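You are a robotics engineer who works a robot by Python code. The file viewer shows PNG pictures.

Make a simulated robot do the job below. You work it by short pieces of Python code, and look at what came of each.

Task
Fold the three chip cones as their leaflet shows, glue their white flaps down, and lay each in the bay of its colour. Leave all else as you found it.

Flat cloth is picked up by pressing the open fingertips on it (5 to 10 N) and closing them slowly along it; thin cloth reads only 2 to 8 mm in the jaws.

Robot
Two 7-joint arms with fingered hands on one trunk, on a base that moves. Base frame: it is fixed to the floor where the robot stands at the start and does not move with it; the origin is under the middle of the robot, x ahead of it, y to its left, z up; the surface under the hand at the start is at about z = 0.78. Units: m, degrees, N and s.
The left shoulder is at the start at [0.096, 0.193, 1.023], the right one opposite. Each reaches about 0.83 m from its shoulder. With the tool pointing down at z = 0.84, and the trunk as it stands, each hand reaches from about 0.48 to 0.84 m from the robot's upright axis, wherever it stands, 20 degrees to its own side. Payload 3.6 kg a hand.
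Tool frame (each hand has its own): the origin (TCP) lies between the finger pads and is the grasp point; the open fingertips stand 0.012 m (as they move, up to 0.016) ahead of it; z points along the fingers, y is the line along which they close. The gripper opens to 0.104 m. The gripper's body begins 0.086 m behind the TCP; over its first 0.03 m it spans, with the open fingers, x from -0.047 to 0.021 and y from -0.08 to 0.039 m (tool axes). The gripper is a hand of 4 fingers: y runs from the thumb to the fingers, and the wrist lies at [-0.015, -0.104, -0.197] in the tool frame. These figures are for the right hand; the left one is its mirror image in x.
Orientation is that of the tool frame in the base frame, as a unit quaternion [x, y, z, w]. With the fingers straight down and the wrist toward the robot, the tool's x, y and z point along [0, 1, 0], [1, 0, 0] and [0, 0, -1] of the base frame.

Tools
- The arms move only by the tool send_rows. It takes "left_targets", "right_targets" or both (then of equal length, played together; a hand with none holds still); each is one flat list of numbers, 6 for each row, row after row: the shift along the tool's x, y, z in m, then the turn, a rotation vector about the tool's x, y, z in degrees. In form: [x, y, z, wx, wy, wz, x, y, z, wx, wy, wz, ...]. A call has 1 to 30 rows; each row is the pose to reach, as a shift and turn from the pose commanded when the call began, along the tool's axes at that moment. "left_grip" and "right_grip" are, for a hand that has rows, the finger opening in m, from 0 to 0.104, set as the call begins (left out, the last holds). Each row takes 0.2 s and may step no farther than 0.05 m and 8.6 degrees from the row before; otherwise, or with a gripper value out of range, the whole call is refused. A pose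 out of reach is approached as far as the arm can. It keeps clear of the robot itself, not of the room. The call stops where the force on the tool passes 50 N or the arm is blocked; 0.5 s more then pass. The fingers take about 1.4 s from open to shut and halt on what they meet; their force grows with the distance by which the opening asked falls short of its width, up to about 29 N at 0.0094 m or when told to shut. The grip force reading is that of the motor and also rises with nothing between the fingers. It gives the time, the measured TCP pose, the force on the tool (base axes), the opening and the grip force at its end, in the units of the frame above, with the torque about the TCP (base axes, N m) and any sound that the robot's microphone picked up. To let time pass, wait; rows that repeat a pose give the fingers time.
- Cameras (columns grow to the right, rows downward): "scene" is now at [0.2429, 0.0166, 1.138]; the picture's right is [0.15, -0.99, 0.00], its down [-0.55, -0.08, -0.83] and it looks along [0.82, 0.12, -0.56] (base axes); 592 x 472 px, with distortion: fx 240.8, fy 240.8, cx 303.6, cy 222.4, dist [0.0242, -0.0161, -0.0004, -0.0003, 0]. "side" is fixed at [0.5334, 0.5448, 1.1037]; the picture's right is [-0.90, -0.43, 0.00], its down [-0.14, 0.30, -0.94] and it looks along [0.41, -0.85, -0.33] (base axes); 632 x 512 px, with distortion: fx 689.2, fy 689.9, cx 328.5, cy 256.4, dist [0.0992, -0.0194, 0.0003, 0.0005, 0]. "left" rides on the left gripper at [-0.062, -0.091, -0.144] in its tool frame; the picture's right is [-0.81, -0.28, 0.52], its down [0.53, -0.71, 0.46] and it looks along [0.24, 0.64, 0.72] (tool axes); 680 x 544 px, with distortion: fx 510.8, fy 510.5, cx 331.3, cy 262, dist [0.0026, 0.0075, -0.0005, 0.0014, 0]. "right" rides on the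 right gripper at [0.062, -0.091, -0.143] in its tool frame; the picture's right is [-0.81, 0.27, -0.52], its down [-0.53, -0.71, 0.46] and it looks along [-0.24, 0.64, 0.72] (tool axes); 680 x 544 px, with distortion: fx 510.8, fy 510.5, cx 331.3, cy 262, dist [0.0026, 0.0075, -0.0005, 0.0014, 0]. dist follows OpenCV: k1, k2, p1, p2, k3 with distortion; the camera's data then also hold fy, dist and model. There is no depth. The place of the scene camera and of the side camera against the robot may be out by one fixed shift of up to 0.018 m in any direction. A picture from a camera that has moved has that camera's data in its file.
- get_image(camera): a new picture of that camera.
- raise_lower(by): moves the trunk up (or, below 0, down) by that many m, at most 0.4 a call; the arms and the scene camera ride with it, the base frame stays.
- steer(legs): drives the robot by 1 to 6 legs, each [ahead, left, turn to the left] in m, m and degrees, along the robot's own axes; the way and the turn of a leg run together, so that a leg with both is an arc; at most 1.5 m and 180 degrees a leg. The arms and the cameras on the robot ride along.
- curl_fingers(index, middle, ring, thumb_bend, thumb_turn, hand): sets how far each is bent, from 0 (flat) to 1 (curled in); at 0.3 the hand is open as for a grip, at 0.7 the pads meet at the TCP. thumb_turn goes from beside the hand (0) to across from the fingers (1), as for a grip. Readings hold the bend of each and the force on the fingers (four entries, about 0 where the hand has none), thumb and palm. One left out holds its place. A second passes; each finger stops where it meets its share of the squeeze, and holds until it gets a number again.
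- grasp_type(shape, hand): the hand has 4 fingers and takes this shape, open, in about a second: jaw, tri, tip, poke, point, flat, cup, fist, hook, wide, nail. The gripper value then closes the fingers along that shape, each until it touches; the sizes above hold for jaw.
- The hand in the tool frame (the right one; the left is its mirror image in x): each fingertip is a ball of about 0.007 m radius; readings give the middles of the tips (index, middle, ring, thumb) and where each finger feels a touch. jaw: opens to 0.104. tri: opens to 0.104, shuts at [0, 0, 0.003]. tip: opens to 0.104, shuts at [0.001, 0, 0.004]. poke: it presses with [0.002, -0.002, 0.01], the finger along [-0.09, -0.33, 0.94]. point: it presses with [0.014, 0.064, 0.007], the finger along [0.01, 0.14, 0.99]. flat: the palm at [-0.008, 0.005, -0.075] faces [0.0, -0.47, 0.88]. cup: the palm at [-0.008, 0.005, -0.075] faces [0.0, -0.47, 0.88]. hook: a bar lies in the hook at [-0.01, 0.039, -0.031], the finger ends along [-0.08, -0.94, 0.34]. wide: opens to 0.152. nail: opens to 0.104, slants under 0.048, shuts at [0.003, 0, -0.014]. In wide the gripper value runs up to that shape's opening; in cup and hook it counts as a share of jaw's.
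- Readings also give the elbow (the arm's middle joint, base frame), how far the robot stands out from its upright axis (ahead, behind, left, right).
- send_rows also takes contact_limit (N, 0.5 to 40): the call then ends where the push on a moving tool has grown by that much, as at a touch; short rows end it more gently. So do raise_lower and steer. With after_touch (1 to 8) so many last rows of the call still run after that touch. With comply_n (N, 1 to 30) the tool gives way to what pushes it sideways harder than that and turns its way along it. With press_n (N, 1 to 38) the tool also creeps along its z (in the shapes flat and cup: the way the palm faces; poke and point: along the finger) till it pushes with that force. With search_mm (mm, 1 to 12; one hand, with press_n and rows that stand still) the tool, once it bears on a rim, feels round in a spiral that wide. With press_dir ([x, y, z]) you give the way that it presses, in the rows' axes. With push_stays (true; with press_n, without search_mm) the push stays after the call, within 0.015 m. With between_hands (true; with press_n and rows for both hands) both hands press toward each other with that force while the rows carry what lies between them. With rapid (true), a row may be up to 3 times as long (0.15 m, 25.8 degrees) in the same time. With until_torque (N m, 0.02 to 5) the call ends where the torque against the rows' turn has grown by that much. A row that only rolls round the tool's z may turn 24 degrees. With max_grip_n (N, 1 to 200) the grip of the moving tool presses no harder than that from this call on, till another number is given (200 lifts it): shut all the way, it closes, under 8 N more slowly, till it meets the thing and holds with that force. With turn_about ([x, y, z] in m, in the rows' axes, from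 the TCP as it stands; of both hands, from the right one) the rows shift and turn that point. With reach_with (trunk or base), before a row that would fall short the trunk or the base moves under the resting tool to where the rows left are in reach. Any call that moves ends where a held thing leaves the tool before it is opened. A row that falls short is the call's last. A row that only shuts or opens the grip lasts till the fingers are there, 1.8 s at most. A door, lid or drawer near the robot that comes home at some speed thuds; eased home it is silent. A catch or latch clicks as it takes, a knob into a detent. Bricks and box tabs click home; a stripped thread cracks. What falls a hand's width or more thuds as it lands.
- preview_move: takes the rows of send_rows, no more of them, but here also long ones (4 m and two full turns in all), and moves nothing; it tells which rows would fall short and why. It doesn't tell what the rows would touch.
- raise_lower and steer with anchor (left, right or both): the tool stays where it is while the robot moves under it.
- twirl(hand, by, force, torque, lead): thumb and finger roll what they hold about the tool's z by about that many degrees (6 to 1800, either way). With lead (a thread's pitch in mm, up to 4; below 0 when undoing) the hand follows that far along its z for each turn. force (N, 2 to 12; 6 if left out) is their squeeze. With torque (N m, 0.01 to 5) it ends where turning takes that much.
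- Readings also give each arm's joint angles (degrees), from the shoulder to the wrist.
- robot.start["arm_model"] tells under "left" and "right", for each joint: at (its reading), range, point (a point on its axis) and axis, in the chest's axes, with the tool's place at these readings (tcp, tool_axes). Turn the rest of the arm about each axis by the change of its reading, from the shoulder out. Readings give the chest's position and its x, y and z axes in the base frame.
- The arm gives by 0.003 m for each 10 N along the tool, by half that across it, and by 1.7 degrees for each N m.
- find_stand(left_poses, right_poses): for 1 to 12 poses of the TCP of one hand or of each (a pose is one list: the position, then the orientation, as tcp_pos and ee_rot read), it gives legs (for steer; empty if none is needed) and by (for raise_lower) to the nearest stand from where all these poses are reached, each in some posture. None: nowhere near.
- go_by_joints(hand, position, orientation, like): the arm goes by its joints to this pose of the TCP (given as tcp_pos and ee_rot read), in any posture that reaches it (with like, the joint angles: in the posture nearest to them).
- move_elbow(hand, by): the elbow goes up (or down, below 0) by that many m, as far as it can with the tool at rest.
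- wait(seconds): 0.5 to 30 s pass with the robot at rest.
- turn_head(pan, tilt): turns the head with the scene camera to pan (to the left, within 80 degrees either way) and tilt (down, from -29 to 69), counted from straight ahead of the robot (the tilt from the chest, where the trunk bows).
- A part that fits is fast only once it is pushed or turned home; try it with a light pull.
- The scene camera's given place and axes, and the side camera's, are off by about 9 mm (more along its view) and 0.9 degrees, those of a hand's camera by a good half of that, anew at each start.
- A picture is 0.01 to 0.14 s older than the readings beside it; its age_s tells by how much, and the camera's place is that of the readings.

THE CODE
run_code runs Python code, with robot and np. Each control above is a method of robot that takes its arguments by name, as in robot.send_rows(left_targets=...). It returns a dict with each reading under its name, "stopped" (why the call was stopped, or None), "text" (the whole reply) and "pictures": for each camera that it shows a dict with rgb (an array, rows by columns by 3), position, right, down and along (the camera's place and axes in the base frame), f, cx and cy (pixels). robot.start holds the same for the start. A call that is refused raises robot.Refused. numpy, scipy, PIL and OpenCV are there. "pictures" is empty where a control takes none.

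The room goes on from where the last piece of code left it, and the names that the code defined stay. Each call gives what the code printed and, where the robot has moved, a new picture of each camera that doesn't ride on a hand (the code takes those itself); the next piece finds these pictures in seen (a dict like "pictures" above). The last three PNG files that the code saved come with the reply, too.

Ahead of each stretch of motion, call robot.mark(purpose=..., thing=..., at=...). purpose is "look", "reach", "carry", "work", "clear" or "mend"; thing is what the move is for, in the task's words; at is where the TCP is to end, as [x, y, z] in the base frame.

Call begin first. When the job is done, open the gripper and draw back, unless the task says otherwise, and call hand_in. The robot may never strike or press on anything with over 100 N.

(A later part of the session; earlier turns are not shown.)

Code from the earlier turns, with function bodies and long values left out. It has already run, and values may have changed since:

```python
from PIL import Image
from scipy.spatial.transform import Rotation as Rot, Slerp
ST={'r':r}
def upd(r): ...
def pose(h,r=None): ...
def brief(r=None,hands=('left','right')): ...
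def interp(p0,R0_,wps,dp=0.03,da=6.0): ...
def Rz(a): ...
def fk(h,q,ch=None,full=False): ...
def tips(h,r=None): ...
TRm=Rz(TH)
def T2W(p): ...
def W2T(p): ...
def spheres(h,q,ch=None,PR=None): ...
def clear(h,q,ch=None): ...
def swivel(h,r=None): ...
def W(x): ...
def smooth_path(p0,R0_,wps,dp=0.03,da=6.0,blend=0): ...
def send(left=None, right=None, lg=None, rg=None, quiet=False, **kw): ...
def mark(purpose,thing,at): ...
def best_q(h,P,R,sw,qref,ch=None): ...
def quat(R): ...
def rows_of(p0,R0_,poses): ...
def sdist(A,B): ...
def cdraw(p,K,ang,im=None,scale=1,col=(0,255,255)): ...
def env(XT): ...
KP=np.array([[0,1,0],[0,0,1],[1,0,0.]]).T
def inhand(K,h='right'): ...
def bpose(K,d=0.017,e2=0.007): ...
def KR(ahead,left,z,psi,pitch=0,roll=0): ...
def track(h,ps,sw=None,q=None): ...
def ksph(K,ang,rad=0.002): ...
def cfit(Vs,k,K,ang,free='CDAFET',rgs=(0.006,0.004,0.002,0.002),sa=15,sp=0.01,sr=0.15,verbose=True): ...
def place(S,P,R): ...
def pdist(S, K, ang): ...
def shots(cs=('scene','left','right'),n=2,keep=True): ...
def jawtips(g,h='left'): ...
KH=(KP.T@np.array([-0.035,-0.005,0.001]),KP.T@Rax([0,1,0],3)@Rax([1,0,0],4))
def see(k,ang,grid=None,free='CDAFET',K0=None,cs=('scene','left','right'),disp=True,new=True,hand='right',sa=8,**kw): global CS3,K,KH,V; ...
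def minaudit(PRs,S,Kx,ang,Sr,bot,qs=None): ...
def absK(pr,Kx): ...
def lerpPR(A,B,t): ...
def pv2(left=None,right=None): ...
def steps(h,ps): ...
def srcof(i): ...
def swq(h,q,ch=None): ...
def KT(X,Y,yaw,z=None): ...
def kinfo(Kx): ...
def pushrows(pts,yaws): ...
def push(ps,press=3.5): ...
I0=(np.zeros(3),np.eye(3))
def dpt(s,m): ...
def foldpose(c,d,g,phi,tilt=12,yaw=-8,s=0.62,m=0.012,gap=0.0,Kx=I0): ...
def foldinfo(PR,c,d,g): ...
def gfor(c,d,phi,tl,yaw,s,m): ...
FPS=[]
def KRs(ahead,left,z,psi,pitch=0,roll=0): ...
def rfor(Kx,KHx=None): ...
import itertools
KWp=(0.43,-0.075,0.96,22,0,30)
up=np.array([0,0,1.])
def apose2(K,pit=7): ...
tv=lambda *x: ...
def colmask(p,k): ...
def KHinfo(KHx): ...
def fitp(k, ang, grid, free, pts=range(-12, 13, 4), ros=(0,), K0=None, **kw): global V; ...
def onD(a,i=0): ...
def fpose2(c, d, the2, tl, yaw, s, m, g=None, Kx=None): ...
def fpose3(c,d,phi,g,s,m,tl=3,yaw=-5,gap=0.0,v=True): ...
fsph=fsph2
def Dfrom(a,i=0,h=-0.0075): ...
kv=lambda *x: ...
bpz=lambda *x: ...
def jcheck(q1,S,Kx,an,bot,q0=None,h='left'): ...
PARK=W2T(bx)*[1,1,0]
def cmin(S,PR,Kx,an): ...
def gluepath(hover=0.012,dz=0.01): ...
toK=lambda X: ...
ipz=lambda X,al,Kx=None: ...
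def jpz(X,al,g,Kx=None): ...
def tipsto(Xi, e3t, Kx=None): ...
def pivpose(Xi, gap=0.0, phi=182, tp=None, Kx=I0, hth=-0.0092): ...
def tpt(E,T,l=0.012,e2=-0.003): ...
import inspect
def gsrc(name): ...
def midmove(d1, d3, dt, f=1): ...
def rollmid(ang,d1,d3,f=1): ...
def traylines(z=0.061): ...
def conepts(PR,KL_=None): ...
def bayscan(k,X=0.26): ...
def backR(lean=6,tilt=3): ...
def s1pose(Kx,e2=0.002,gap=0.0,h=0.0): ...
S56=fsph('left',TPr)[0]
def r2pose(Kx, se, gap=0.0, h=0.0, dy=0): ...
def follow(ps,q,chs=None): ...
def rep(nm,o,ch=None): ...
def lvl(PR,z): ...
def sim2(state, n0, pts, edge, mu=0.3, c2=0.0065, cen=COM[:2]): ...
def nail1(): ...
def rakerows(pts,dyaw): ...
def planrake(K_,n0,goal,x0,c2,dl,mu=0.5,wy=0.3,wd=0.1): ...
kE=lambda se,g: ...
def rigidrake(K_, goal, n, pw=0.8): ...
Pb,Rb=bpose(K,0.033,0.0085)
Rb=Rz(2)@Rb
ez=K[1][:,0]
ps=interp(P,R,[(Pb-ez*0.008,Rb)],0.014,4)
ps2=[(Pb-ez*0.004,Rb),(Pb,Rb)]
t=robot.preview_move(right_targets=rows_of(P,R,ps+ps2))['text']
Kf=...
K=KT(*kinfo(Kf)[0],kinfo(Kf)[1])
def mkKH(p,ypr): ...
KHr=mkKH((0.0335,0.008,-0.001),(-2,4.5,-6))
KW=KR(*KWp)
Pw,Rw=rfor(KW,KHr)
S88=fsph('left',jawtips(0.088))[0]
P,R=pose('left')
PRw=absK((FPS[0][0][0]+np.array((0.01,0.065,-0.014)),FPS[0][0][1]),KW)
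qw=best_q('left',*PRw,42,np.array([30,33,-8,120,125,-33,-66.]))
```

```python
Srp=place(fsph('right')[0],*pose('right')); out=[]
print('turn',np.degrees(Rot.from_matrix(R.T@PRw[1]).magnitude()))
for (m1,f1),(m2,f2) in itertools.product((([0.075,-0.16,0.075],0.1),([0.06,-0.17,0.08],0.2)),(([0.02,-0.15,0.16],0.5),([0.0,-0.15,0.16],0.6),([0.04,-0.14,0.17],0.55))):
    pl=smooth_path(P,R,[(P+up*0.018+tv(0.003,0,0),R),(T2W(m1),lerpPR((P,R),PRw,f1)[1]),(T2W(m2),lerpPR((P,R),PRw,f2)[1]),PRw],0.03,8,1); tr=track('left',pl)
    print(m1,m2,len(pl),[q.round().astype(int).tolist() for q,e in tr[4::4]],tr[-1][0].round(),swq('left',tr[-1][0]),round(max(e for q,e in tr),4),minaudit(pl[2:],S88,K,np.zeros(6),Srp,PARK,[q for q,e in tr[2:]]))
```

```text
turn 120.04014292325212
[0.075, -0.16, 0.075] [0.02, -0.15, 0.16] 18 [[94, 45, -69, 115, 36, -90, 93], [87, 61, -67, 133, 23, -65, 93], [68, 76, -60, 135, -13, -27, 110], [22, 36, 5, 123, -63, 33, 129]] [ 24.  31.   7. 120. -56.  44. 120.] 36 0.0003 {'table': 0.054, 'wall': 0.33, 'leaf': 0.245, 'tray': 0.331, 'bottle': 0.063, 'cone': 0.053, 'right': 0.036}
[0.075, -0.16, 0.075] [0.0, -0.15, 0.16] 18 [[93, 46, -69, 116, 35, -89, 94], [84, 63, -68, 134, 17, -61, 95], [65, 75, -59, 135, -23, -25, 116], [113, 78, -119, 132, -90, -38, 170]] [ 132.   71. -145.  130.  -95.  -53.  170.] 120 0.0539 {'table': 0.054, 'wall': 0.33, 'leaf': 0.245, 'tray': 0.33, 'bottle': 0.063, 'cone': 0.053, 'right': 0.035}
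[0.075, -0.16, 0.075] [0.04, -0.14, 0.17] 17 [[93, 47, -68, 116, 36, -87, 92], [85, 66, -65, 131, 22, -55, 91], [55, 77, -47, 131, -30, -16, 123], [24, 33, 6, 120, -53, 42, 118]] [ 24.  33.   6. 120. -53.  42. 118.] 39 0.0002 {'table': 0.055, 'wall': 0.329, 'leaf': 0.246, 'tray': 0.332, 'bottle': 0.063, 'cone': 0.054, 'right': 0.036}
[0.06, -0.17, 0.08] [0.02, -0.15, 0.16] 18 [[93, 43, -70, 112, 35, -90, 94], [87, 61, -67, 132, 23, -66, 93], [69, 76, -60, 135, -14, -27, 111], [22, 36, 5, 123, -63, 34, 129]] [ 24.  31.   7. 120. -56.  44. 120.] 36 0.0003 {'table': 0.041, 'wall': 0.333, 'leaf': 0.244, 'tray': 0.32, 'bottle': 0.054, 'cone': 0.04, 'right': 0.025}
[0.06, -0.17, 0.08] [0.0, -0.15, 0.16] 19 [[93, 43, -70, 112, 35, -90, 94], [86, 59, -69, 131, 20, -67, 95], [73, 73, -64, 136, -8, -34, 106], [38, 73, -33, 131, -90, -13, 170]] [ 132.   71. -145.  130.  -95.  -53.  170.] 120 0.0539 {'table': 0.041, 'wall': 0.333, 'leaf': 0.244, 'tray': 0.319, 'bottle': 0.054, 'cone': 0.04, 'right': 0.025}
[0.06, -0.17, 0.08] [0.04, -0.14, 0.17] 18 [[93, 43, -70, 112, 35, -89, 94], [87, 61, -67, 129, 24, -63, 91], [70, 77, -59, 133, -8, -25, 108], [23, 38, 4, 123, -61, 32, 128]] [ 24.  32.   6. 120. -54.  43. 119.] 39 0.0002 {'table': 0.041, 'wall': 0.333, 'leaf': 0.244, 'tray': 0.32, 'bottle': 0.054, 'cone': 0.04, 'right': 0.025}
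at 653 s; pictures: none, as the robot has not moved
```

```python
for m,f in (([0.06,-0.15,0.13],0.2),([0.06,-0.14,0.15],0.3),([0.07,-0.13,0.17],0.35),([0.08,-0.13,0.14],0.3),([0.05,-0.14,0.16],0.4)):
    L1=(T2W(m),lerpPR((P,R),PRw,f)[1]); pl=smooth_path(P,R,[(P+up*0.02+tv(0.003,0,0),R),L1],0.03,8,1); tr=track('left',pl); q1=tr[-1][0]
    print(m,f,len(pl),q1.round(),minaudit(pl[1:],S56,K,np.zeros(6),Srp,PARK,[q for q,e in tr[1:]]),jcheck(qw,S88,K,np.zeros(6),PARK,q1))
```

```text
[0.06, -0.15, 0.13] 0.2 5 [ 97.  46. -66. 116.  41. -95.  92.] {'table': 0.048, 'wall': 0.334, 'leaf': 0.24, 'tray': 0.343, 'bottle': 0.042, 'cone': 0.046, 'right': 0.051} ({'table': 0.066, 'wall': 0.345, 'leaf': 0.241, 'tray': 0.325, 'bottle': 0.075, 'cone': 0.064, 'right': 0.021}, 'dev 0.132 sink 0.033')
[0.06, -0.14, 0.15] 0.3 6 [ 94.  54. -64. 124.  38. -83.  90.] {'table': 0.047, 'wall': 0.333, 'leaf': 0.246, 'tray': 0.349, 'bottle': 0.04, 'cone': 0.046, 'right': 0.053} ({'table': 0.092, 'wall': 0.348, 'leaf': 0.248, 'tray': 0.334, 'bottle': 0.079, 'cone': 0.09, 'right': 0.043}, 'dev 0.115 sink 0.035')
[0.07, -0.13, 0.17] 0.35 7 [ 93.  60. -62. 126.  38. -75.  86.] {'table': 0.047, 'wall': 0.33, 'leaf': 0.246, 'tray': 0.348, 'bottle': 0.04, 'cone': 0.045, 'right': 0.055} ({'table': 0.114, 'wall': 0.339, 'leaf': 0.251, 'tray': 0.338, 'bottle': 0.086, 'cone': 0.112, 'right': 0.054}, 'dev 0.098 sink 0.038')
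[0.08, -0.13, 0.14] 0.3 6 [ 93.  57. -64. 122.  38. -78.  87.] {'table': 0.045, 'wall': 0.329, 'leaf': 0.247, 'tray': 0.348, 'bottle': 0.04, 'cone': 0.044, 'right': 0.056} ({'table': 0.086, 'wall': 0.328, 'leaf': 0.247, 'tray': 0.331, 'bottle': 0.075, 'cone': 0.084, 'right': 0.035}, 'dev 0.109 sink 0.032')
[0.05, -0.14, 0.16] 0.4 8 [ 90.  61. -64. 130.  31. -69.  89.] {'table': 0.043, 'wall': 0.333, 'leaf': 0.243, 'tray': 0.346, 'bottle': 0.04, 'cone': 0.041, 'right': 0.051} ({'table': 0.109, 'wall': 0.36, 'leaf': 0.251, 'tray': 0.337, 'bottle': 0.089, 'cone': 0.107, 'right': 0.044}, 'dev 0.105 sink 0.036')
at 653 s; pictures: none, as the robot has not moved
```

```python
L1=(T2W([0.07,-0.13,0.17]),lerpPR((P,R),PRw,0.35)[1]); pl=smooth_path(P,R,[(P+up*0.02+tv(0.003,0,0),R),L1],0.026,7,1)
Pr,Rr=pose('right'); Pb=Pr+K[1]@np.array([0.0008,0.0015,0])
mark('reach','red chip cone',Pb)
r=send(left=pl,right=[(Pb,Rr)]*len(pl),lg=0.088,rg=0.0,max_grip_n=24); print(len(pl),r['right_fingertips'],r['right_bend'])
a=see('red',np.zeros(6),free='CDAF',K0=K,sa=3,half=0.13,c=(0.06,0.02,0),cs=('scene','side','right')); print(Rot.from_matrix(TRm.T@K[1]).as_euler('ZYX',degrees=True),W2T(K[0]),toK(tips('right')))
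```

```text
t 655.8 stopped: None
  left p [0.7365, 0.0331, 0.9453] q [0.89, 0.418, -0.117, 0.141] F [0.6, -1.3, -0.1] open 0.0879 gf 0.1 ff [0.0, 0.0, 0.1, 0.1, 0.0, 0.0] J [92.2, 59.9, -61.1, 125.7, 38.7, -74.8, 85.9] elb [0.7886, 0.4419, 1.0565]
  right p [0.64, 0.0178, 0.7817] q [0.749, 0.122, 0.104, 0.643] F [0.6, 0.7, 1.3] open 0.0002 gf 23.8 ff [15.6, 4.2, 3.5, 0.0, 22.0, 0.0] J [54.9, -13.8, -80.6, 43.4, 86.5, 97.8, -63.8] elb [0.3169, 0.171, 0.8611]
  > left joints allow a turn about the tool's z of: [230.0, -100.0]
  > right joints allow a turn about the tool's z of: [10.0, -110.0]
8 [[0.0061, 0.0044, 0.004], [-0.0104, 0.0039, 0.0028], [-0.0282, 0.0019, -0.0002], [-0.0002, -0.0065, 0.0015]] [0.7, 0.71, 0.71, 0.7, 1.0]
fit [46, 85, 27] inl 0.99 ang {'C': 0.2, 'D': 2.6, 'A': 0.7, 'F': -0.7, 'E': 0.0, 'T': 0.0} sd [0.2 0.7 0.3 1.3 1.6 1.2 2. ]
in hand (array([ 0.0347,  0.0082, -0.0004]), array([ -2.2, -10.4,   4.1]))
[-52.5703  -1.656    3.755 ] [-0.041  -0.1561  0.0015] [[ 0.0392  0.0147  0.0028]
 [ 0.0385 -0.0018  0.0036]
 [ 0.0358 -0.0198  0.0034]
 [ 0.035   0.0076 -0.007 ]]
at 656 s; pictures: scene, side, a.png
```

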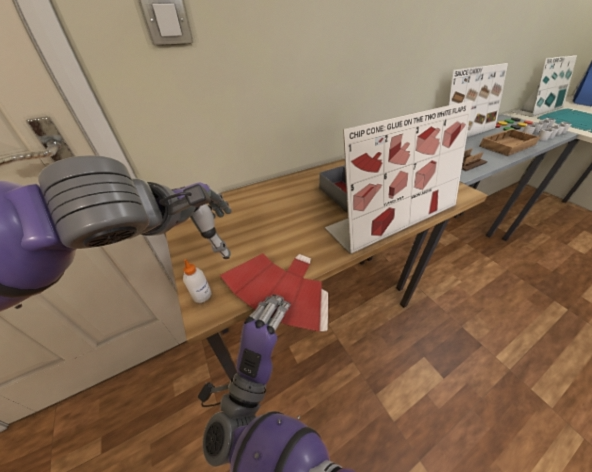

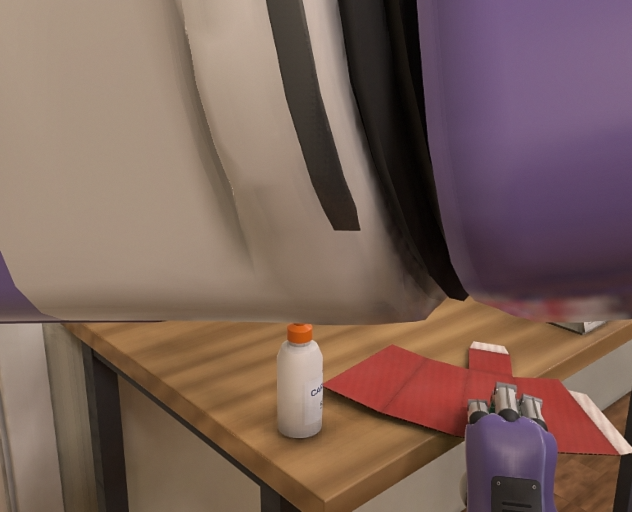

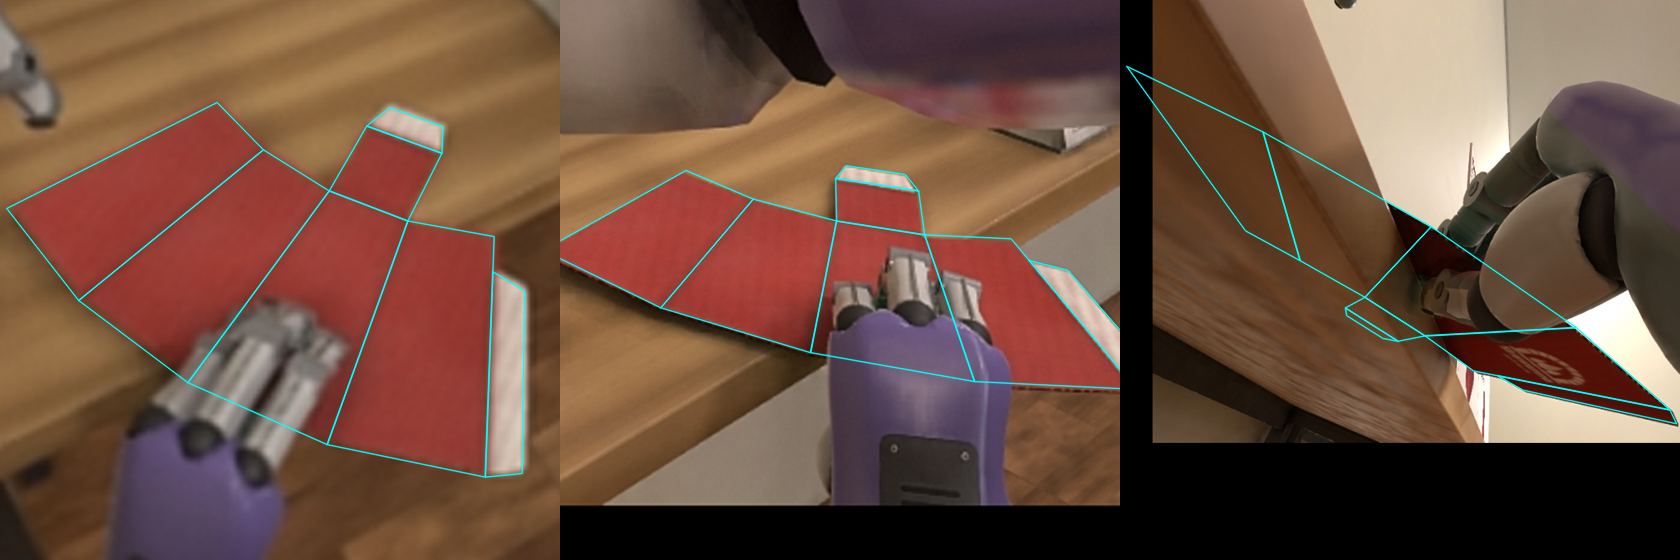

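```python
KHr=mkKH((0.0347,0.0082,-0.0006),(-2.2,0,6)); KW=KR(*KWp); Pw,Rw=rfor(KW,KHr); P,R=pose('right')
PRw=absK((FPS[0][0][0]+np.array((0.01,0.06,-0.016)),FPS[0][0][1]),KW); qw=best_q('left',*PRw,42,np.array([30,33,-8,120,125,-33,-66.])); m=jcheck(qw,S88,K,np.zeros(6),PARK); print(qw.round(),m)
Sl=place(S88,*PRw); SLa=np.vstack([Sl,spheres('left',qw)])
Pm,Rm_=rfor(lerpPR(K,KW,0.6),KHr)
psR=smooth_path(P,R,[(P+tv(-0.018,-0.006,0.018),lerpPR((P,R),(Pw,Rw),0.1)[1]),(Pm+tv(-0.025,-0.03,-0.01),Rm_),(Pw,Rw)],0.022,6,2)
for KHx in (KH,mkKH((0.0347,0.0082,-0.0006),(-2.2,6,8))):
    o=[]
    for x in psR:
        Kt=absK(KHx,x); X=ksph(Kt,np.zeros(6)); en=env(W2T(X[:,:3])); o.append((min(v.min() for v in pdist(SLa,Kt,np.zeros(6)).values()),en['leaf'].min(),en['bottle'].min(),en['table'].min()))
    print(np.round(o,3).T)
tr=track('right',psR); print(len(psR),steps('right',psR),[q.round().astype(int).tolist() for q,e in tr[::3]],tr[-1]); pv2(right=psR)
```

```text
[ 24.  35.   4. 119. 129. -40. -64.] ({'table': 0.11, 'wall': 0.337, 'leaf': 0.251, 'tray': 0.337, 'bottle': 0.084, 'cone': 0.105, 'right': 0.054}, 'dev 0.095 sink 0.038')
[[0.134 0.122 0.109 0.094 0.079 0.064 0.049 0.035 0.027 0.034 0.05  0.041 0.038 0.044]
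 [0.159 0.156 0.151 0.144 0.137 0.13  0.124 0.12  0.118 0.12  0.124 0.13  0.138 0.149]
 [0.029 0.03  0.037 0.05  0.067 0.087 0.11  0.133 0.152 0.17  0.188 0.204 0.221 0.236]
 [0.011 0.021 0.033 0.045 0.057 0.071 0.084 0.098 0.113 0.128 0.14  0.153 0.166 0.179]]
[[ 0.123  0.112  0.099  0.085  0.071  0.059  0.047  0.037  0.033  0.041  0.048  0.039  0.037  0.041]
 [ 0.166  0.162  0.156  0.15   0.143  0.137  0.131  0.127  0.126  0.129  0.134  0.141  0.148  0.156]
 [ 0.034  0.035  0.041  0.053  0.071  0.092  0.114  0.136  0.155  0.172  0.186  0.198  0.209  0.219]
 [-0.015 -0.015 -0.006  0.007  0.02   0.033  0.047  0.061  0.075  0.091  0.107  0.124  0.141  0.155]]
14 (np.float64(0.02), np.float64(3.8)) [[54, -8, -81, 53, 86, 97, -66], [54, 6, -83, 76, 85, 94, -67], [55, 20, -85, 92, 84, 91, -62], [58, 32, -86, 106, 84, 88, -54], [60, 41, -85, 118, 87, 83, -48]] (array([ 61.3679,  43.5789, -85.2893, 122.2446,  87.6457,  81.2539, -45.1298]), np.float64(3.622285706302102e-06))
every row is in reach
right fingertips at the last pose, as now bent (base frame): [[0.494, -0.021, 0.971], [0.485, -0.034, 0.963], [0.475, -0.045, 0.954], [0.492, -0.021, 0.959]]
at 656 s; pictures: scene, side
```

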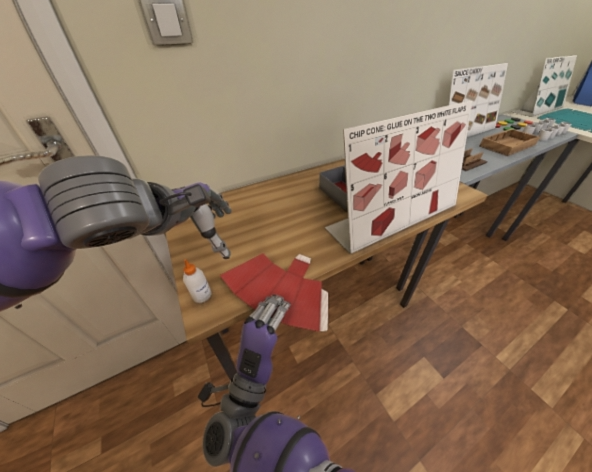

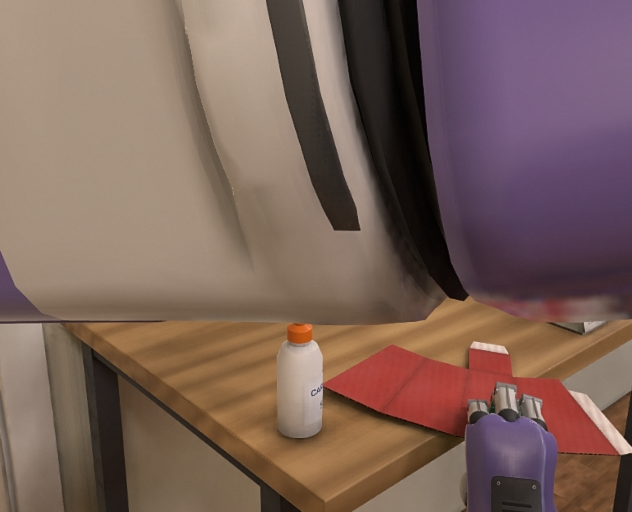

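```python
mark('reach','red chip cone',PRw[0])
r=upd(robot.go_by_joints(hand='left',position=W(PRw[0]),orientation=quat(PRw[1]),like=qw.round(1).tolist())); brief(r,('left',)); print(swivel('left'))
assert not r['stopped']
mark('carry','red chip cone',Pw)
r=send(right=psR); print(r['right_fingertips'],swivel('right'))
KH=KHr
a=fitp('red',np.zeros(6),dict(C=(0,)),'CDAF',pts=range(-16,17,4),ros=range(-12,13,4),sa=3,half=0.13,c=(0.06,0.03,0)); print(toK(tips('right')),toK(tips('left')))
```

```text
Traceback (most recent call last):
  File "code374", line 3, in <module>
    r=upd(robot.go_by_joints(hand='left',position=W(PRw[0]),orientation=quat(PRw[1]),like=qw.round(1).tolist())); brief(r,('left',)); print(swivel('left'))
          ~~~~~~~~~~~~~~~~~~^^^^^^^^^^^^^^^^^^^^^^^^^^^^^^^^^^^^^^^^^^^^^^^^^^^^^^^^^^^^^^^^^^^^^^^^^^^^^^^^^^^
Refused: it found no way there; nothing moved
at 656 s; pictures: scene, side
```

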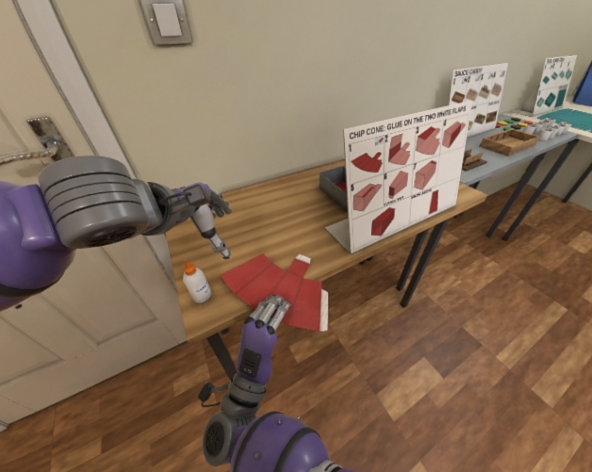

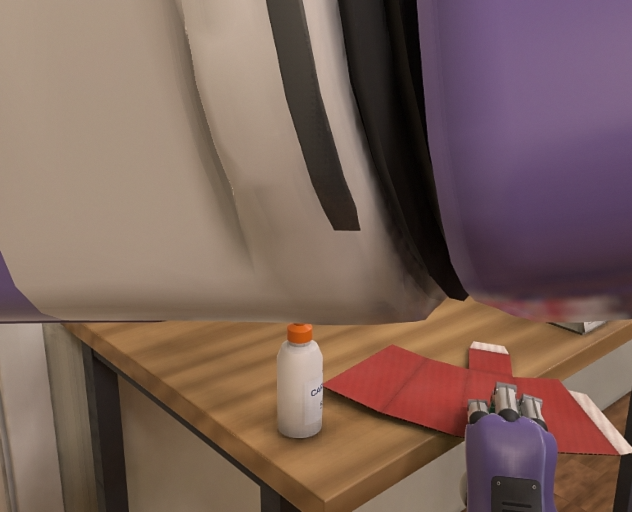

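```python
ql=np.array(ST['r']['left_joint angles']); Srp=place(fsph('right')[0],*pose('right')); SRa=np.vstack([Srp,spheres('right',np.array(ST['r']['right_joint angles']))])
for bulge in (0,0.03,0.06):
    ts=np.linspace(0,1,21)[1:]; pl=[fk('left',ql+(qw-ql)*t) for t in ts]; e0=pose('left')[0]-fk('left',ql)[0]; e1_=PRw[0]-pl[-1][0]
    pl=[(p+e0*(1-t)+e1_*t+(up*bulge+tv(bulge*0.7,0,0))*np.sin(np.pi*t),R_) for (p,R_),t in zip(pl,ts)]; pl[-1]=PRw
    tr=track('left',pl); print(bulge,steps('left',pl),[q.round().astype(int).tolist() for q,e in tr[3::4]],swq('left',tr[-1][0]),round(max(e for q,e in tr),4),minaudit(pl,S88,K,np.zeros(6),Srp,PARK,[q for q,e in tr]),round(float(min(sdist(spheres('left',q),SRa) for q,e in tr)),3))
    print(robot.preview_move(left_targets=rows_of(*pose('left'),pl))['text'][:300])
print(min(sdist(spheres('left',ql+(qw-ql)*t),SRa) for t in ts))
```

```text
0 (np.float64(0.026), np.float64(7.7)) [[91, 60, -64, 124, 58, -60, 61], [88, 61, -65, 123, 80, -43, 31], [76, 63, -58, 122, 110, -30, -12], [49, 60, -32, 121, 139, -28, -56], [24, 47, -4, 119, 149, -31, -81]] 57 0.0001 {'table': 0.11, 'wall': 0.357, 'leaf': 0.25, 'tray': 0.337, 'bottle': 0.084, 'cone': 0.104, 'right': 0.054} 0.112
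every row is in reach
left fingertips at the last pose, as now bent (base frame): [[0.635, 0.06, 1.023], [0.65, 0.053, 1.019], [0.666, 0.048, 1.016], [0.636, 0.102, 0.929]]
0.03 (np.float64(0.021), np.float64(7.7)) [[93, 59, -63, 122, 62, -62, 59], [90, 61, -61, 120, 86, -47, 27], [78, 62, -53, 119, 113, -35, -10], [51, 60, -30, 120, 138, -30, -51], [24, 46, -3, 119, 147, -32, -79]] 54 0.0001 {'table': 0.131, 'wall': 0.354, 'leaf': 0.247, 'tray': 0.336, 'bottle': 0.087, 'cone': 0.123, 'right': 0.078} 0.122
every row is in reach
left fingertips at the last pose, as now bent (base frame): [[0.635, 0.06, 1.023], [0.65, 0.053, 1.019], [0.666, 0.048, 1.016], [0.636, 0.102, 0.929]]
0.06 (np.float64(0.019), np.float64(7.7)) [[96, 59, -61, 120, 66, -63, 56], [93, 60, -58, 117, 92, -52, 24], [80, 61, -48, 116, 115, -41, -9], [54, 59, -29, 118, 136, -32, -47], [24, 44, -2, 119, 145, -33, -77]] 54 0.0001 {'table': 0.141, 'wall': 0.351, 'leaf': 0.247, 'tray': 0.337, 'bottle': 0.089, 'cone': 0.136, 'right': 0.084} 0.122
every row is in reach
left fingertips at the last pose, as now bent (base frame): [[0.635, 0.06, 1.023], [0.65, 0.053, 1.019], [0.666, 0.048, 1.016], [0.636, 0.102, 0.929]]
0.11186769546483213
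at 656 s; pictures: scene, side
```

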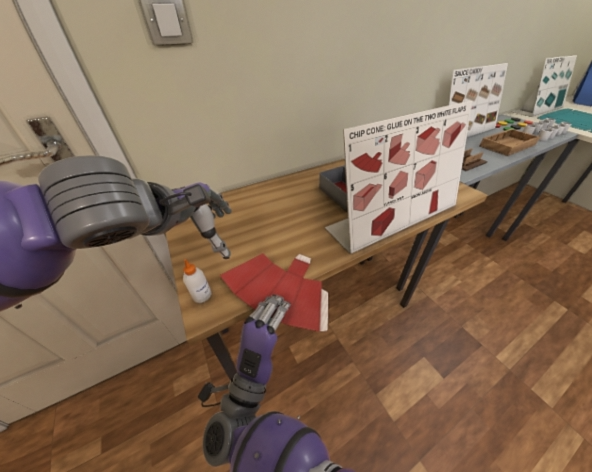

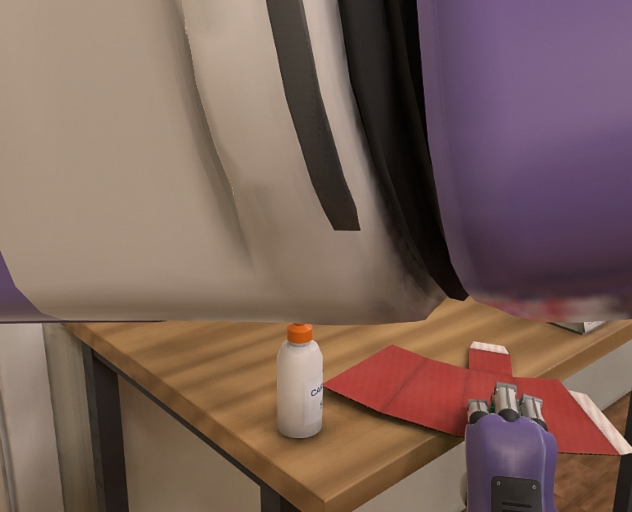

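```python
def jrows(q1,PR1,n=20,bulge=np.zeros(3),h='left'):
    q0=np.array(ST['r'][h+'_joint angles']); ts=np.linspace(0,1,n+1)[1:]; pl=[fk(h,q0+(q1-q0)*t) for t in ts]; e0=pose(h)[0]-fk(h,q0)[0]; e1_=PR1[0]-pl[-1][0]
    pl=[(p+e0*(1-t)+e1_*t+bulge*np.sin(np.pi*t),R_) for (p,R_),t in zip(pl,ts)]; pl[-1]=PR1; return pl
pl=jrows(qw,PRw,20,up*0.07+tv(0.06,0.02,0)); tr=track('left',pl); print(steps('left',pl),tr[-1][0].round())
pr=[pose('right')]*6+psR; cl=[]
for KHx in (KH,mkKH((0.0347,0.0082,-0.0006),(-2.2,6,8))):
    cl.append([min(v.min() for v in pdist(np.vstack([place(S88,*l),spheres('left',q)]),absK(KHx,x),np.zeros(6)).values()) for l,x,(q,e) in zip(pl,pr,tr)])
print(np.round(cl,3),min(sdist(place(S88,*l),place(fsph('right')[0],*x)) for l,x in zip(pl,pr)))
t=robot.preview_move(left_targets=rows_of(*pose('left'),pl),right_targets=rows_of(*pose('right'),pr))['text']; print(t[:100])
if t.startswith('every') and np.min(cl)>0.025 and tr[-1][0][5]<0:
    mark('carry','red chip cone',Pw)
    r=send(left=pl,right=pr); print(r['right_fingertips'],swivel('right'),swivel('left'))
    KH=KHr
    a=fitp('red',np.zeros(6),dict(C=(0,)),'CDAF',pts=range(-16,17,4),ros=range(-12,13,4),sa=3,half=0.13,c=(0.06,0.03,0)); print(toK(tips('right')),toK(tips('left')))
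```

```text
(np.float64(0.016), np.float64(7.7)) [ 24.  46.  -4. 119. 148. -32. -80.]
[[0.14  0.139 0.14  0.145 0.151 0.158 0.157 0.155 0.15  0.138 0.124 0.109 0.091 0.07  0.046 0.023 0.019 0.041 0.029 0.044]
 [0.13  0.134 0.139 0.144 0.151 0.158 0.155 0.149 0.14  0.128 0.116 0.101 0.085 0.066 0.044 0.025 0.027 0.042 0.029 0.041]] 0.10851482373386105
every row is in reach
left fingertips at the last pose, as now bent (base frame): [[0.635, 0.06, 1.0
at 656 s; pictures: scene, side
```

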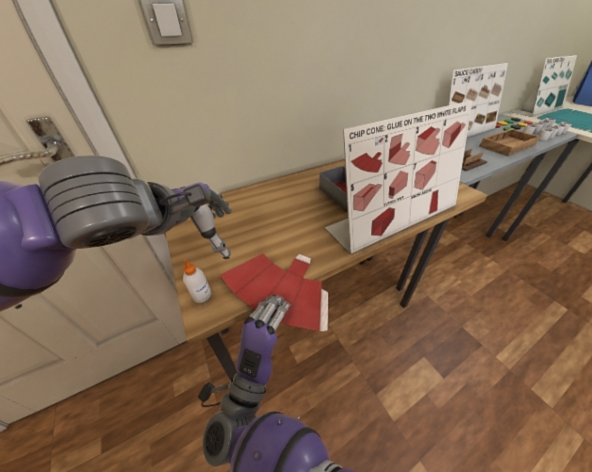

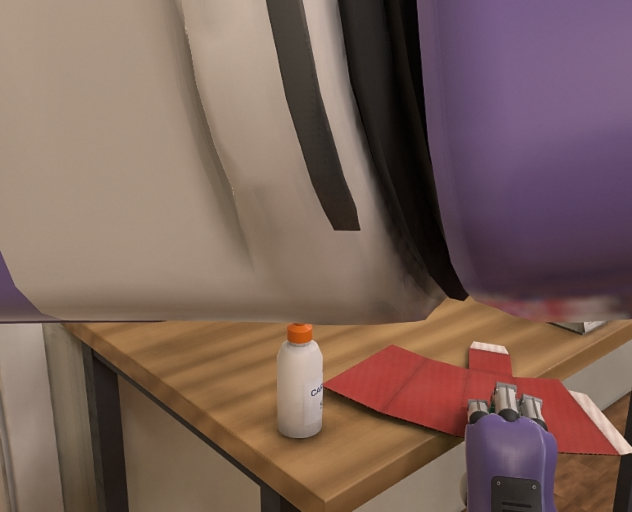

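```python
P,R=pose('right')
psR=smooth_path(P,R,[(P+tv(-0.018,-0.006,0.018),lerpPR((P,R),(Pw,Rw),0.1)[1]),(Pm+tv(-0.035,-0.04,-0.005),Rm_),(Pw,Rw)],0.022,6,2)
pr=[pose('right')]*7+psR; n=len(pr); pl2=pl+[pl[-1]]*(n-len(pl)); tr2=tr+[tr[-1]]*(n-len(tr)); cl=[]
for KHx in (KH,mkKH((0.0347,0.0082,-0.0006),(-2.2,6,8))):
    cl.append([min(v.min() for v in pdist(np.vstack([place(S88,*l),spheres('left',q)]),absK(KHx,x),np.zeros(6)).values()) for l,x,(q,e) in zip(pl2,pr,tr2)])
lf=min(env(W2T(ksph(absK(KH,x),np.zeros(6))[:,:3]))['leaf'].min() for x in psR); print(n,np.round(cl,3)[:,-10:],lf)
t=robot.preview_move(left_targets=rows_of(*pose('left'),pl2),right_targets=rows_of(*pose('right'),pr))['text']; print(t[:40])
if t.startswith('every') and np.min(cl)>0.025:
    mark('carry','red chip cone',Pw)
    r=send(left=pl2,right=pr); print(r['right_fingertips'],swivel('right'),swivel('left'))
    KH=KHr
    a=fitp('red',np.zeros(6),dict(C=(0,)),'CDAF',pts=range(-16,17,4),ros=range(-12,13,4),sa=3,half=0.13,c=(0.06,0.03,0)); print(toK(tips('right')),toK(tips('left')))
```

```text
20 [[0.139 0.123 0.105 0.085 0.061 0.038 0.023 0.041 0.033 0.044]
 [0.129 0.114 0.098 0.08  0.059 0.037 0.029 0.048 0.033 0.041]] 0.11305575334362541
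every row is in reach
left fingertips at
at 656 s; pictures: scene, side
```

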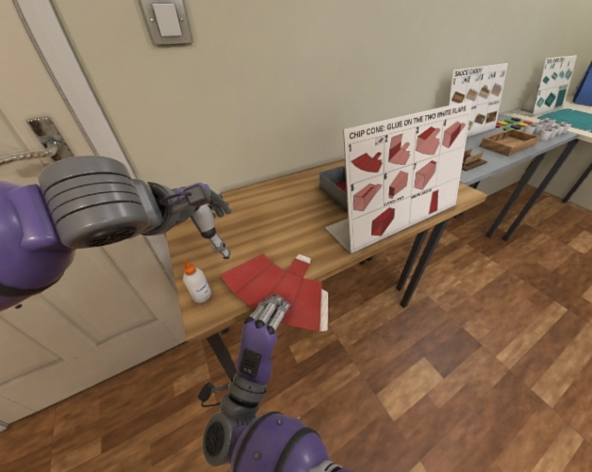

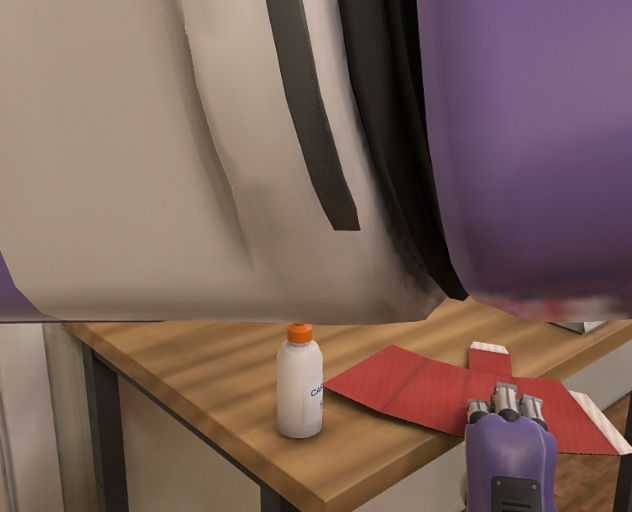

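```python
pl=jrows(qw,PRw,20,up*0.07+tv(0.06,0.05,0)); tr=track('left',pl); print(steps('left',pl),tr[-1][0].round(),minaudit(pl,S88,None,None,None,PARK,[q for q,e in tr])); cl=[]
for KHx in (KH,mkKH((0.0347,0.0082,-0.0006),(-2.2,6,8))):
    cl.append([min(v.min() for v in pdist(np.vstack([place(S88,*l),spheres('left',q)]),absK(KHx,x),np.zeros(6)).values()) for l,x,(q,e) in zip(pl,pr,tr)])
print(np.round(cl,3)[:,-8:])
t=robot.preview_move(left_targets=rows_of(*pose('left'),pl),right_targets=rows_of(*pose('right'),pr))['text']; print(t[:40])
if t.startswith('every') and np.min(cl)>0.024 and tr[-1][0][5]<0:
    mark('carry','red chip cone',Pw)
    r=send(left=pl,right=pr); print(r['right_fingertips'],swivel('right'),swivel('left'))
    KH=KHr
    a=fitp('red',np.zeros(6),dict(C=(0,)),'CDAF',pts=range(-16,17,4),ros=range(-12,13,4),sa=3,half=0.13,c=(0.06,0.03,0)); print(toK(tips('right')),toK(tips('left')))
```

```text
(np.float64(0.013), np.float64(7.7)) [ 24.  51.  -7. 119. 158. -30. -89.] {'table': 0.141, 'wall': 0.348, 'leaf': 0.292, 'tray': 0.358, 'bottle': 0.084}
[[0.114 0.093 0.072 0.051 0.037 0.048 0.035 0.044]
 [0.109 0.091 0.071 0.052 0.042 0.048 0.035 0.041]]
every row is in reach
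left fingertips at
t 660.3 stopped: None
  left p [0.6402, 0.0827, 0.9744] q [0.812, -0.118, -0.223, 0.526] F [-0.1, 0.0, 0.1] open 0.088 gf 0.1 ff [0.0, 0.0, 0.0, 0.0, 0.0, 0.1] J [23.8, 41.7, -0.6, 118.7, 139.7, -35.2, -72.9] elb [0.6547, 0.5494, 0.8965]
  right p [0.4893, -0.0219, 0.963] q [0.672, 0.203, 0.466, 0.539] F [-0.4, 0.1, -0.6] open 0.0002 gf 23.7 ff [15.7, 3.3, 2.9, 0.0, 21.9, 0.1] J [61.0, 43.3, -84.7, 122.2, 87.8, 81.2, -45.5] elb [0.0745, -0.0002, 0.9188]
  > left joints allow a turn about the tool's z of: [160.0, -60.0]
  > right joints allow a turn about the tool's z of: [100.0, -110.0]
[[0.0061, 0.0044, 0.004], [-0.0104, 0.0043, 0.0032], [-0.0282, 0.0019, -0.0002], [0.0012, -0.0058, 0.0016]] 67 51
coarse [(7147, 4, 0, [0.0, 0.0, 0.0, 0.0, 0.0, 0.0]), (7575, 8, 0, [0.0, 0.0, 0.0, 0.0, 0.0, 0.0])]
fit [41, 73, 94] inl 0.94 ang {'C': -0.6, 'D': 0.1, 'A': 1.0, 'F': -7.4, 'E': 0.0, 'T': 0.0} sd [0.6 0.4 0.2 1.2 1.2 1.3 3.2]
in hand (array([ 0.0326,  0.0081, -0.0024]), array([-2.1,  5.2,  7.3]))
[[ 0.036   0.0149  0.0015]
 [ 0.0358 -0.0015  0.0034]
 [ 0.0333 -0.0196  0.0031]
 [ 0.0347  0.0086 -0.0082]] [[ 0.1068  0.1679 -0.0245]
 [ 0.1236  0.1667 -0.027 ]
 [ 0.1403  0.1704 -0.0313]
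 [ 0.0938  0.1471 -0.1247]]
at 660 s; pictures: scene, side, a.png
```

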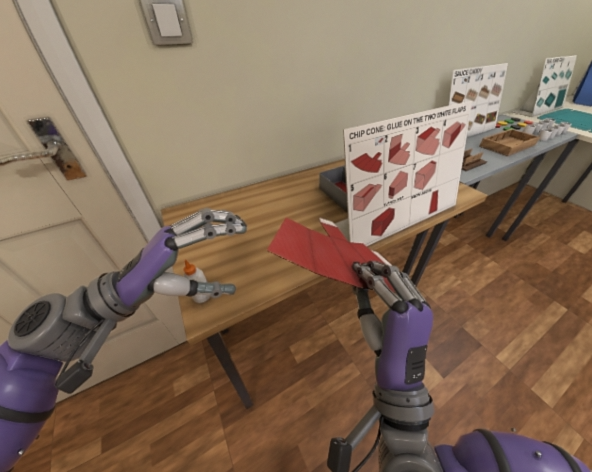

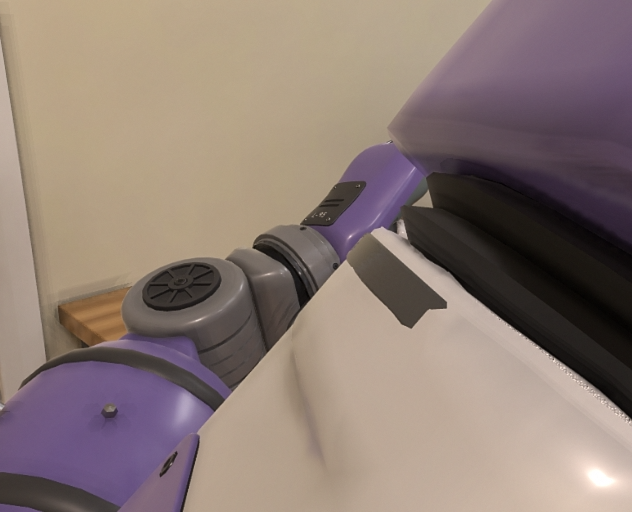

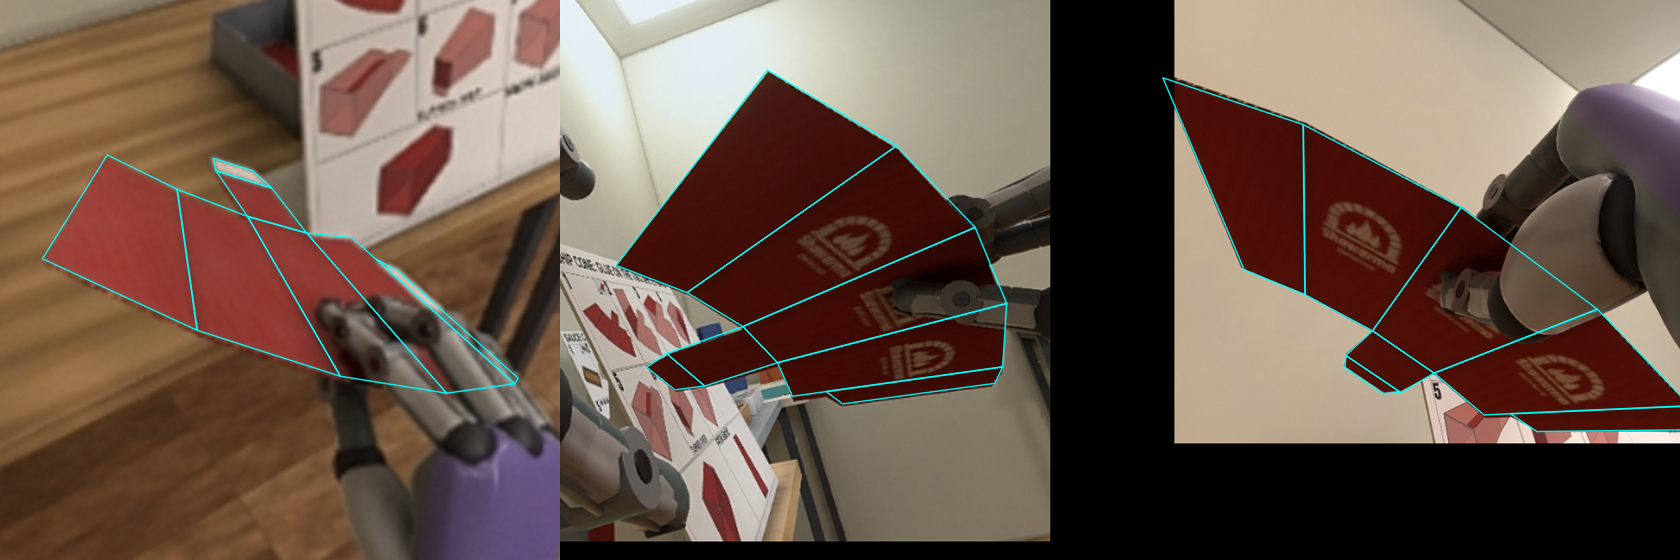

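```python
Sr0=fsph('right')[0]
def SRof(KHx): return place(Sr0,-KHx[1].T@KHx[0],KHx[1].T)
for nm,KHx in (('yellow',mkKH((0.035,0.002,-0.001),(-6,5,4))),('red',KH),('red2',mkKH((0.0335,0.0081,-0.0015),(-2.1,5.2,5)))):
    S_=SRof(KHx); print(nm,[(c,round(1000*float(pdist(S_,I0,[c,0,0,0,0,0])['C'].min()),1)) for c in range(100,141,5)])
SRk=SRof(mkKH((0.0335,0.0081,-0.0015),(-2.1,5.2,6)))
for c in range(125,39,-10): print(c,[round(1000*float(pdist(SRk,I0,[c,d,0,0,0,0])['D'].min())) for d in range(60,171,10)])
FR1=[(0,0,170,.5,.014,14),(20,1,173,.5,.014,14),(40,2,177,.5,.014,13),(60,3,182,.48,.0135,11),(80,4,187,.46,.013,8),(100,5,192,.44,.012,5),(114,7,196,.42,.011,2),(119,20,199,.42,.0105,2),(120,40,207,.42,.010,2),(120,58,216,.42,.009,2),(120,74,222,.42,.0085,2),(119,88,224,.42,.0085,2)]
WR1=[fpose3(c,d,phi,0.088,s,m,tl=tl,yaw=0) for c,d,phi,s,m,tl in FR1]
FR2=[(108,92,223,.42,.011,2),(98,100,221,.42,.011,2),(86,111,219,.42,.011,2),(74,125,217,.42,.012,2),(70,137,217,.44,.021,0),(62,146,217,.44,.023,0),(54,154,217,.44,.024,0),(44,162,217,.44,.024,0)]
WR2=[fpose3(c,d,phi,0.088,s,m,tl=tl,yaw=0) for c,d,phi,s,m,tl in FR2]
ps=interp(*pose('left'),[absK(x,K) for x in WR1+WR2],0.015,5); tr=track('left',ps); print(len(ps),[q.round().astype(int).tolist() for q,e in tr[::5]],max(e for q,e in tr),min(min(clear('left',q).values()) for q,e in tr))
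```

```text
yellow [(100, 11.0), (105, 9.1), (110, 6.8), (115, 4.4), (120, 1.9), (125, -0.6), (130, -3.2), (135, -5.7), (140, -7.5)]
red [(100, 3.0), (105, 1.4), (110, -0.3), (115, -2.0), (120, -3.7), (125, -5.5), (130, -7.4), (135, -9.2), (140, -8.9)]
red2 [(100, 3.3), (105, 1.4), (110, -0.4), (115, -2.3), (120, -4.1), (125, -5.8), (130, -7.7), (135, -8.9), (140, -8.5)]
125 [17, 13, 9, 4, -1, -6, -9, -5, -2, -8, -7, -7]
115 [23, 22, 16, 10, 3, -4, -9, -7, -5, -7, -4, -8]
105 [29, 28, 25, 17, 9, 0, -8, -6, -7, -7, -2, -8]
95 [37, 34, 31, 25, 16, 6, -5, -5, -8, -6, -5, -5]
85 [43, 41, 37, 31, 24, 13, 3, -1, -8, -5, -7, -4]
75 [47, 47, 44, 38, 30, 21, 12, 1, -7, -3, -8, -3]
65 [51, 51, 49, 45, 37, 27, 16, 6, -3, 0, -9, -2]
55 [55, 55, 54, 50, 44, 34, 23, 12, 4, 1, -8, -1]
45 [58, 58, 57, 54, 49, 41, 30, 20, 12, 3, -5, 1]
0 0 idx -2 link -2 mid -1 ring 7 thumb 97 palm 57 right 96 [82.0, 114.0, -7.0] [64.0, 97.0, -107.0] D-right 64
20 1 idx -2 link 1 mid 1 ring 8 thumb 87 palm 66 right 95 [82.0, 111.0, 25.0] [63.0, 100.0, -76.0] D-right 63
40 2 idx -2 link 3 mid 2 ring 8 thumb 70 palm 75 right 81 [81.0, 97.0, 54.0] [63.0, 93.0, -48.0] D-right 59
60 3 idx -2 link 4 mid 1 ring 7 thumb 49 palm 83 right 60 [76.0, 75.0, 77.0] [63.0, 80.0, -25.0] D-right 52
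80 4 idx -2 link 5 mid -0 ring 6 thumb 25 palm 86 right 38 [71.0, 46.0, 92.0] [63.0, 59.0, -10.0] D-right 44
100 5 idx -2 link 6 mid -1 ring 5 thumb 1 palm 80 right 19 [66.0, 12.0, 95.0] [63.0, 35.0, -6.0] D-right 34
114 7 idx -2 link 6 mid -1 ring 5 thumb -4 palm 67 right 14 [62.0, -12.0, 90.0] [64.0, 17.0, -9.0] D-right 23
119 20 idx -2 link 5 mid -0 ring 6 thumb -1 palm 55 right 12 [60.0, -28.0, 81.0] [63.0, 6.0, -16.0] D-right 20
120 40 idx -1 link 5 mid 1 ring 6 thumb 2 palm 49 right 12 [58.0, -40.0, 69.0] [61.0, 8.0, -23.0] D-right 20
120 58 idx -1 link 4 mid 1 ring 7 thumb 5 palm 46 right 15 [56.0, -45.0, 56.0] [59.0, 16.0, -27.0] D-right 20
120 74 idx -1 link 3 mid 1 ring 6 thumb 12 palm 40 right 20 [54.0, -47.0, 44.0] [57.0, 23.0, -32.0] D-right 16
119 88 idx -1 link 2 mid 1 ring 6 thumb 19 palm 36 right 26 [52.0, -44.0, 34.0] [55.0, 29.0, -39.0] D-right 9
108 92 idx -1 link 2 mid 1 ring 6 thumb 20 palm 40 right 26 [52.0, -33.0, 45.0] [55.0, 38.0, -30.0] D-right 13
98 100 idx -1 link 2 mid 1 ring 6 thumb 24 palm 39 right 29 [52.0, -24.0, 49.0] [55.0, 44.0, -29.0] D-right 14
86 111 idx -1 link 2 mid 1 ring 6 thumb 30 palm 38 right 30 [51.0, -12.0, 50.0] [54.0, 53.0, -30.0] D-right 11
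74 125 idx -1 link 2 mid 1 ring 5 thumb 40 palm 37 right 26 [50.0, 0.0, 47.0] [54.0, 63.0, -35.0] D-right 7
70 137 idx -1 link 1 mid 1 ring 4 thumb 52 palm 45 right 27 [52.0, 14.0, 44.0] [58.0, 76.0, -37.0] D-right -4
62 146 idx -1 link 1 mid 0 ring 3 thumb 61 palm 46 right 27 [52.0, 23.0, 42.0] [58.0, 86.0, -40.0] D-right -1
54 154 idx -1 link 1 mid -0 ring 2 thumb 69 palm 47 right 27 [52.0, 30.0, 38.0] [58.0, 93.0, -44.0] D-right -3
44 162 idx -1 link 1 mid -0 ring 2 thumb 75 palm 47 right 26 [52.0, 37.0, 33.0] [58.0, 100.0, -49.0] D-right -4
36 [[24, 41, -3, 120, 138, -33, -73], [30, 45, -16, 125, 132, -19, -66], [60, 59, -43, 128, 127, -3, -49], [116, 53, -97, 121, 140, 7, -48], [128, 41, -112, 115, 146, 7, -49], [151, 27, -132, 111, 159, -1, -43], [156, 32, -134, 116, 159, -3, -43], [159, 43, -136, 122, 155, -5, -47]] 0.00024854859321382563 0.094
at 660 s; pictures: none, as the robot has not moved
```

```python
GF=0.098
FR1=[(0,0,170,.5,.014,16),(20,1,173,.5,.014,15),(40,2,177,.5,.014,14),(60,3,182,.48,.0135,12),(80,4,187,.46,.013,9),(100,5,193,.44,.012,6),(112,6,197,.42,.011,3),(117,20,201,.42,.0105,3),(118,40,208,.42,.010,3),(118,58,215,.42,.009,3),(118,74,220,.42,.0085,3),(117,88,222,.42,.0085,3)]
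WR1=[fpose3(c,d,phi,GF,s,m,tl=tl,yaw=0,v=c>=80) for c,d,phi,s,m,tl in FR1]
WR2=[fpose3(c,d,phi,GF,s,m,tl=tl,yaw=0,v=False) for c,d,phi,s,m,tl in FR2]
pre=(WR1[0][0]+np.array([0,0.008,-0.012]),WR1[0][1])
ps=interp(*pose('left'),[absK(x,K) for x in [pre]+WR1+WR2],0.022,6); print(len(ps))
SG=fsph('left',jawtips(GF))[0]; print([cmin(SG,x,K,np.zeros(6))[2] for x in ps[:5]])
t=robot.preview_move(left_targets=rows_of(*pose('left'),[absK(x,K) for x in [pre]+WR1+WR2]))['text']; print(t[:400])
tr=track('left',ps); print([q.round().astype(int).tolist() for q,e in tr[::4]],min(min(clear('left',q).values()) for q,e in tr))
```

```text
80 4 idx -1 link 7 mid 1 ring 7 thumb 30 palm 87 right 42 [71.0, 47.0, 92.0] [60.0, 61.0, -20.0] D-right 44
100 5 idx -1 link 7 mid 0 ring 6 thumb 10 palm 81 right 24 [66.0, 13.0, 95.0] [61.0, 40.0, -15.0] D-right 34
112 6 idx -1 link 7 mid 0 ring 6 thumb 7 palm 71 right 18 [62.0, -7.0, 92.0] [63.0, 27.0, -16.0] D-right 25
117 20 idx -1 link 6 mid 1 ring 6 thumb 7 palm 59 right 15 [61.0, -24.0, 84.0] [61.0, 17.0, -22.0] D-right 21
118 40 idx -1 link 5 mid 1 ring 7 thumb 9 palm 52 right 17 [58.0, -36.0, 72.0] [59.0, 18.0, -28.0] D-right 21
118 58 idx -1 link 4 mid 1 ring 7 thumb 14 palm 47 right 21 [56.0, -43.0, 59.0] [58.0, 23.0, -33.0] D-right 21
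118 74 idx -1 link 3 mid 1 ring 6 thumb 20 palm 40 right 26 [54.0, -44.0, 47.0] [56.0, 29.0, -39.0] D-right 17
117 88 idx -1 link 2 mid 1 ring 5 thumb 26 palm 37 right 27 [52.0, -42.0, 37.0] [54.0, 35.0, -46.0] D-right 10
30
[0.026, 0.013, 0.011, -0.001, -0.003]
every row is in reach
left fingertips at the last pose, as now bent (base frame): [[0.515, -0.025, 1.008], [0.53, -0.034, 1.007], [0.545, -0.042, 1.008], [0.569, 0.055, 0.971]]
[[23, 41, -3, 121, 138, -32, -72], [30, 47, -17, 127, 131, -16, -64], [74, 62, -58, 128, 129, 2, -47], [116, 54, -98, 122, 144, 7, -50], [137, 39, -119, 115, 154, 6, -50], [152, 27, -133, 112, 162, -1, -45], [156, 33, -134, 117, 160, -3, -45], [158, 42, -136, 122, 157, -5, -48]] 0.097
at 660 s; pictures: scene, side
```

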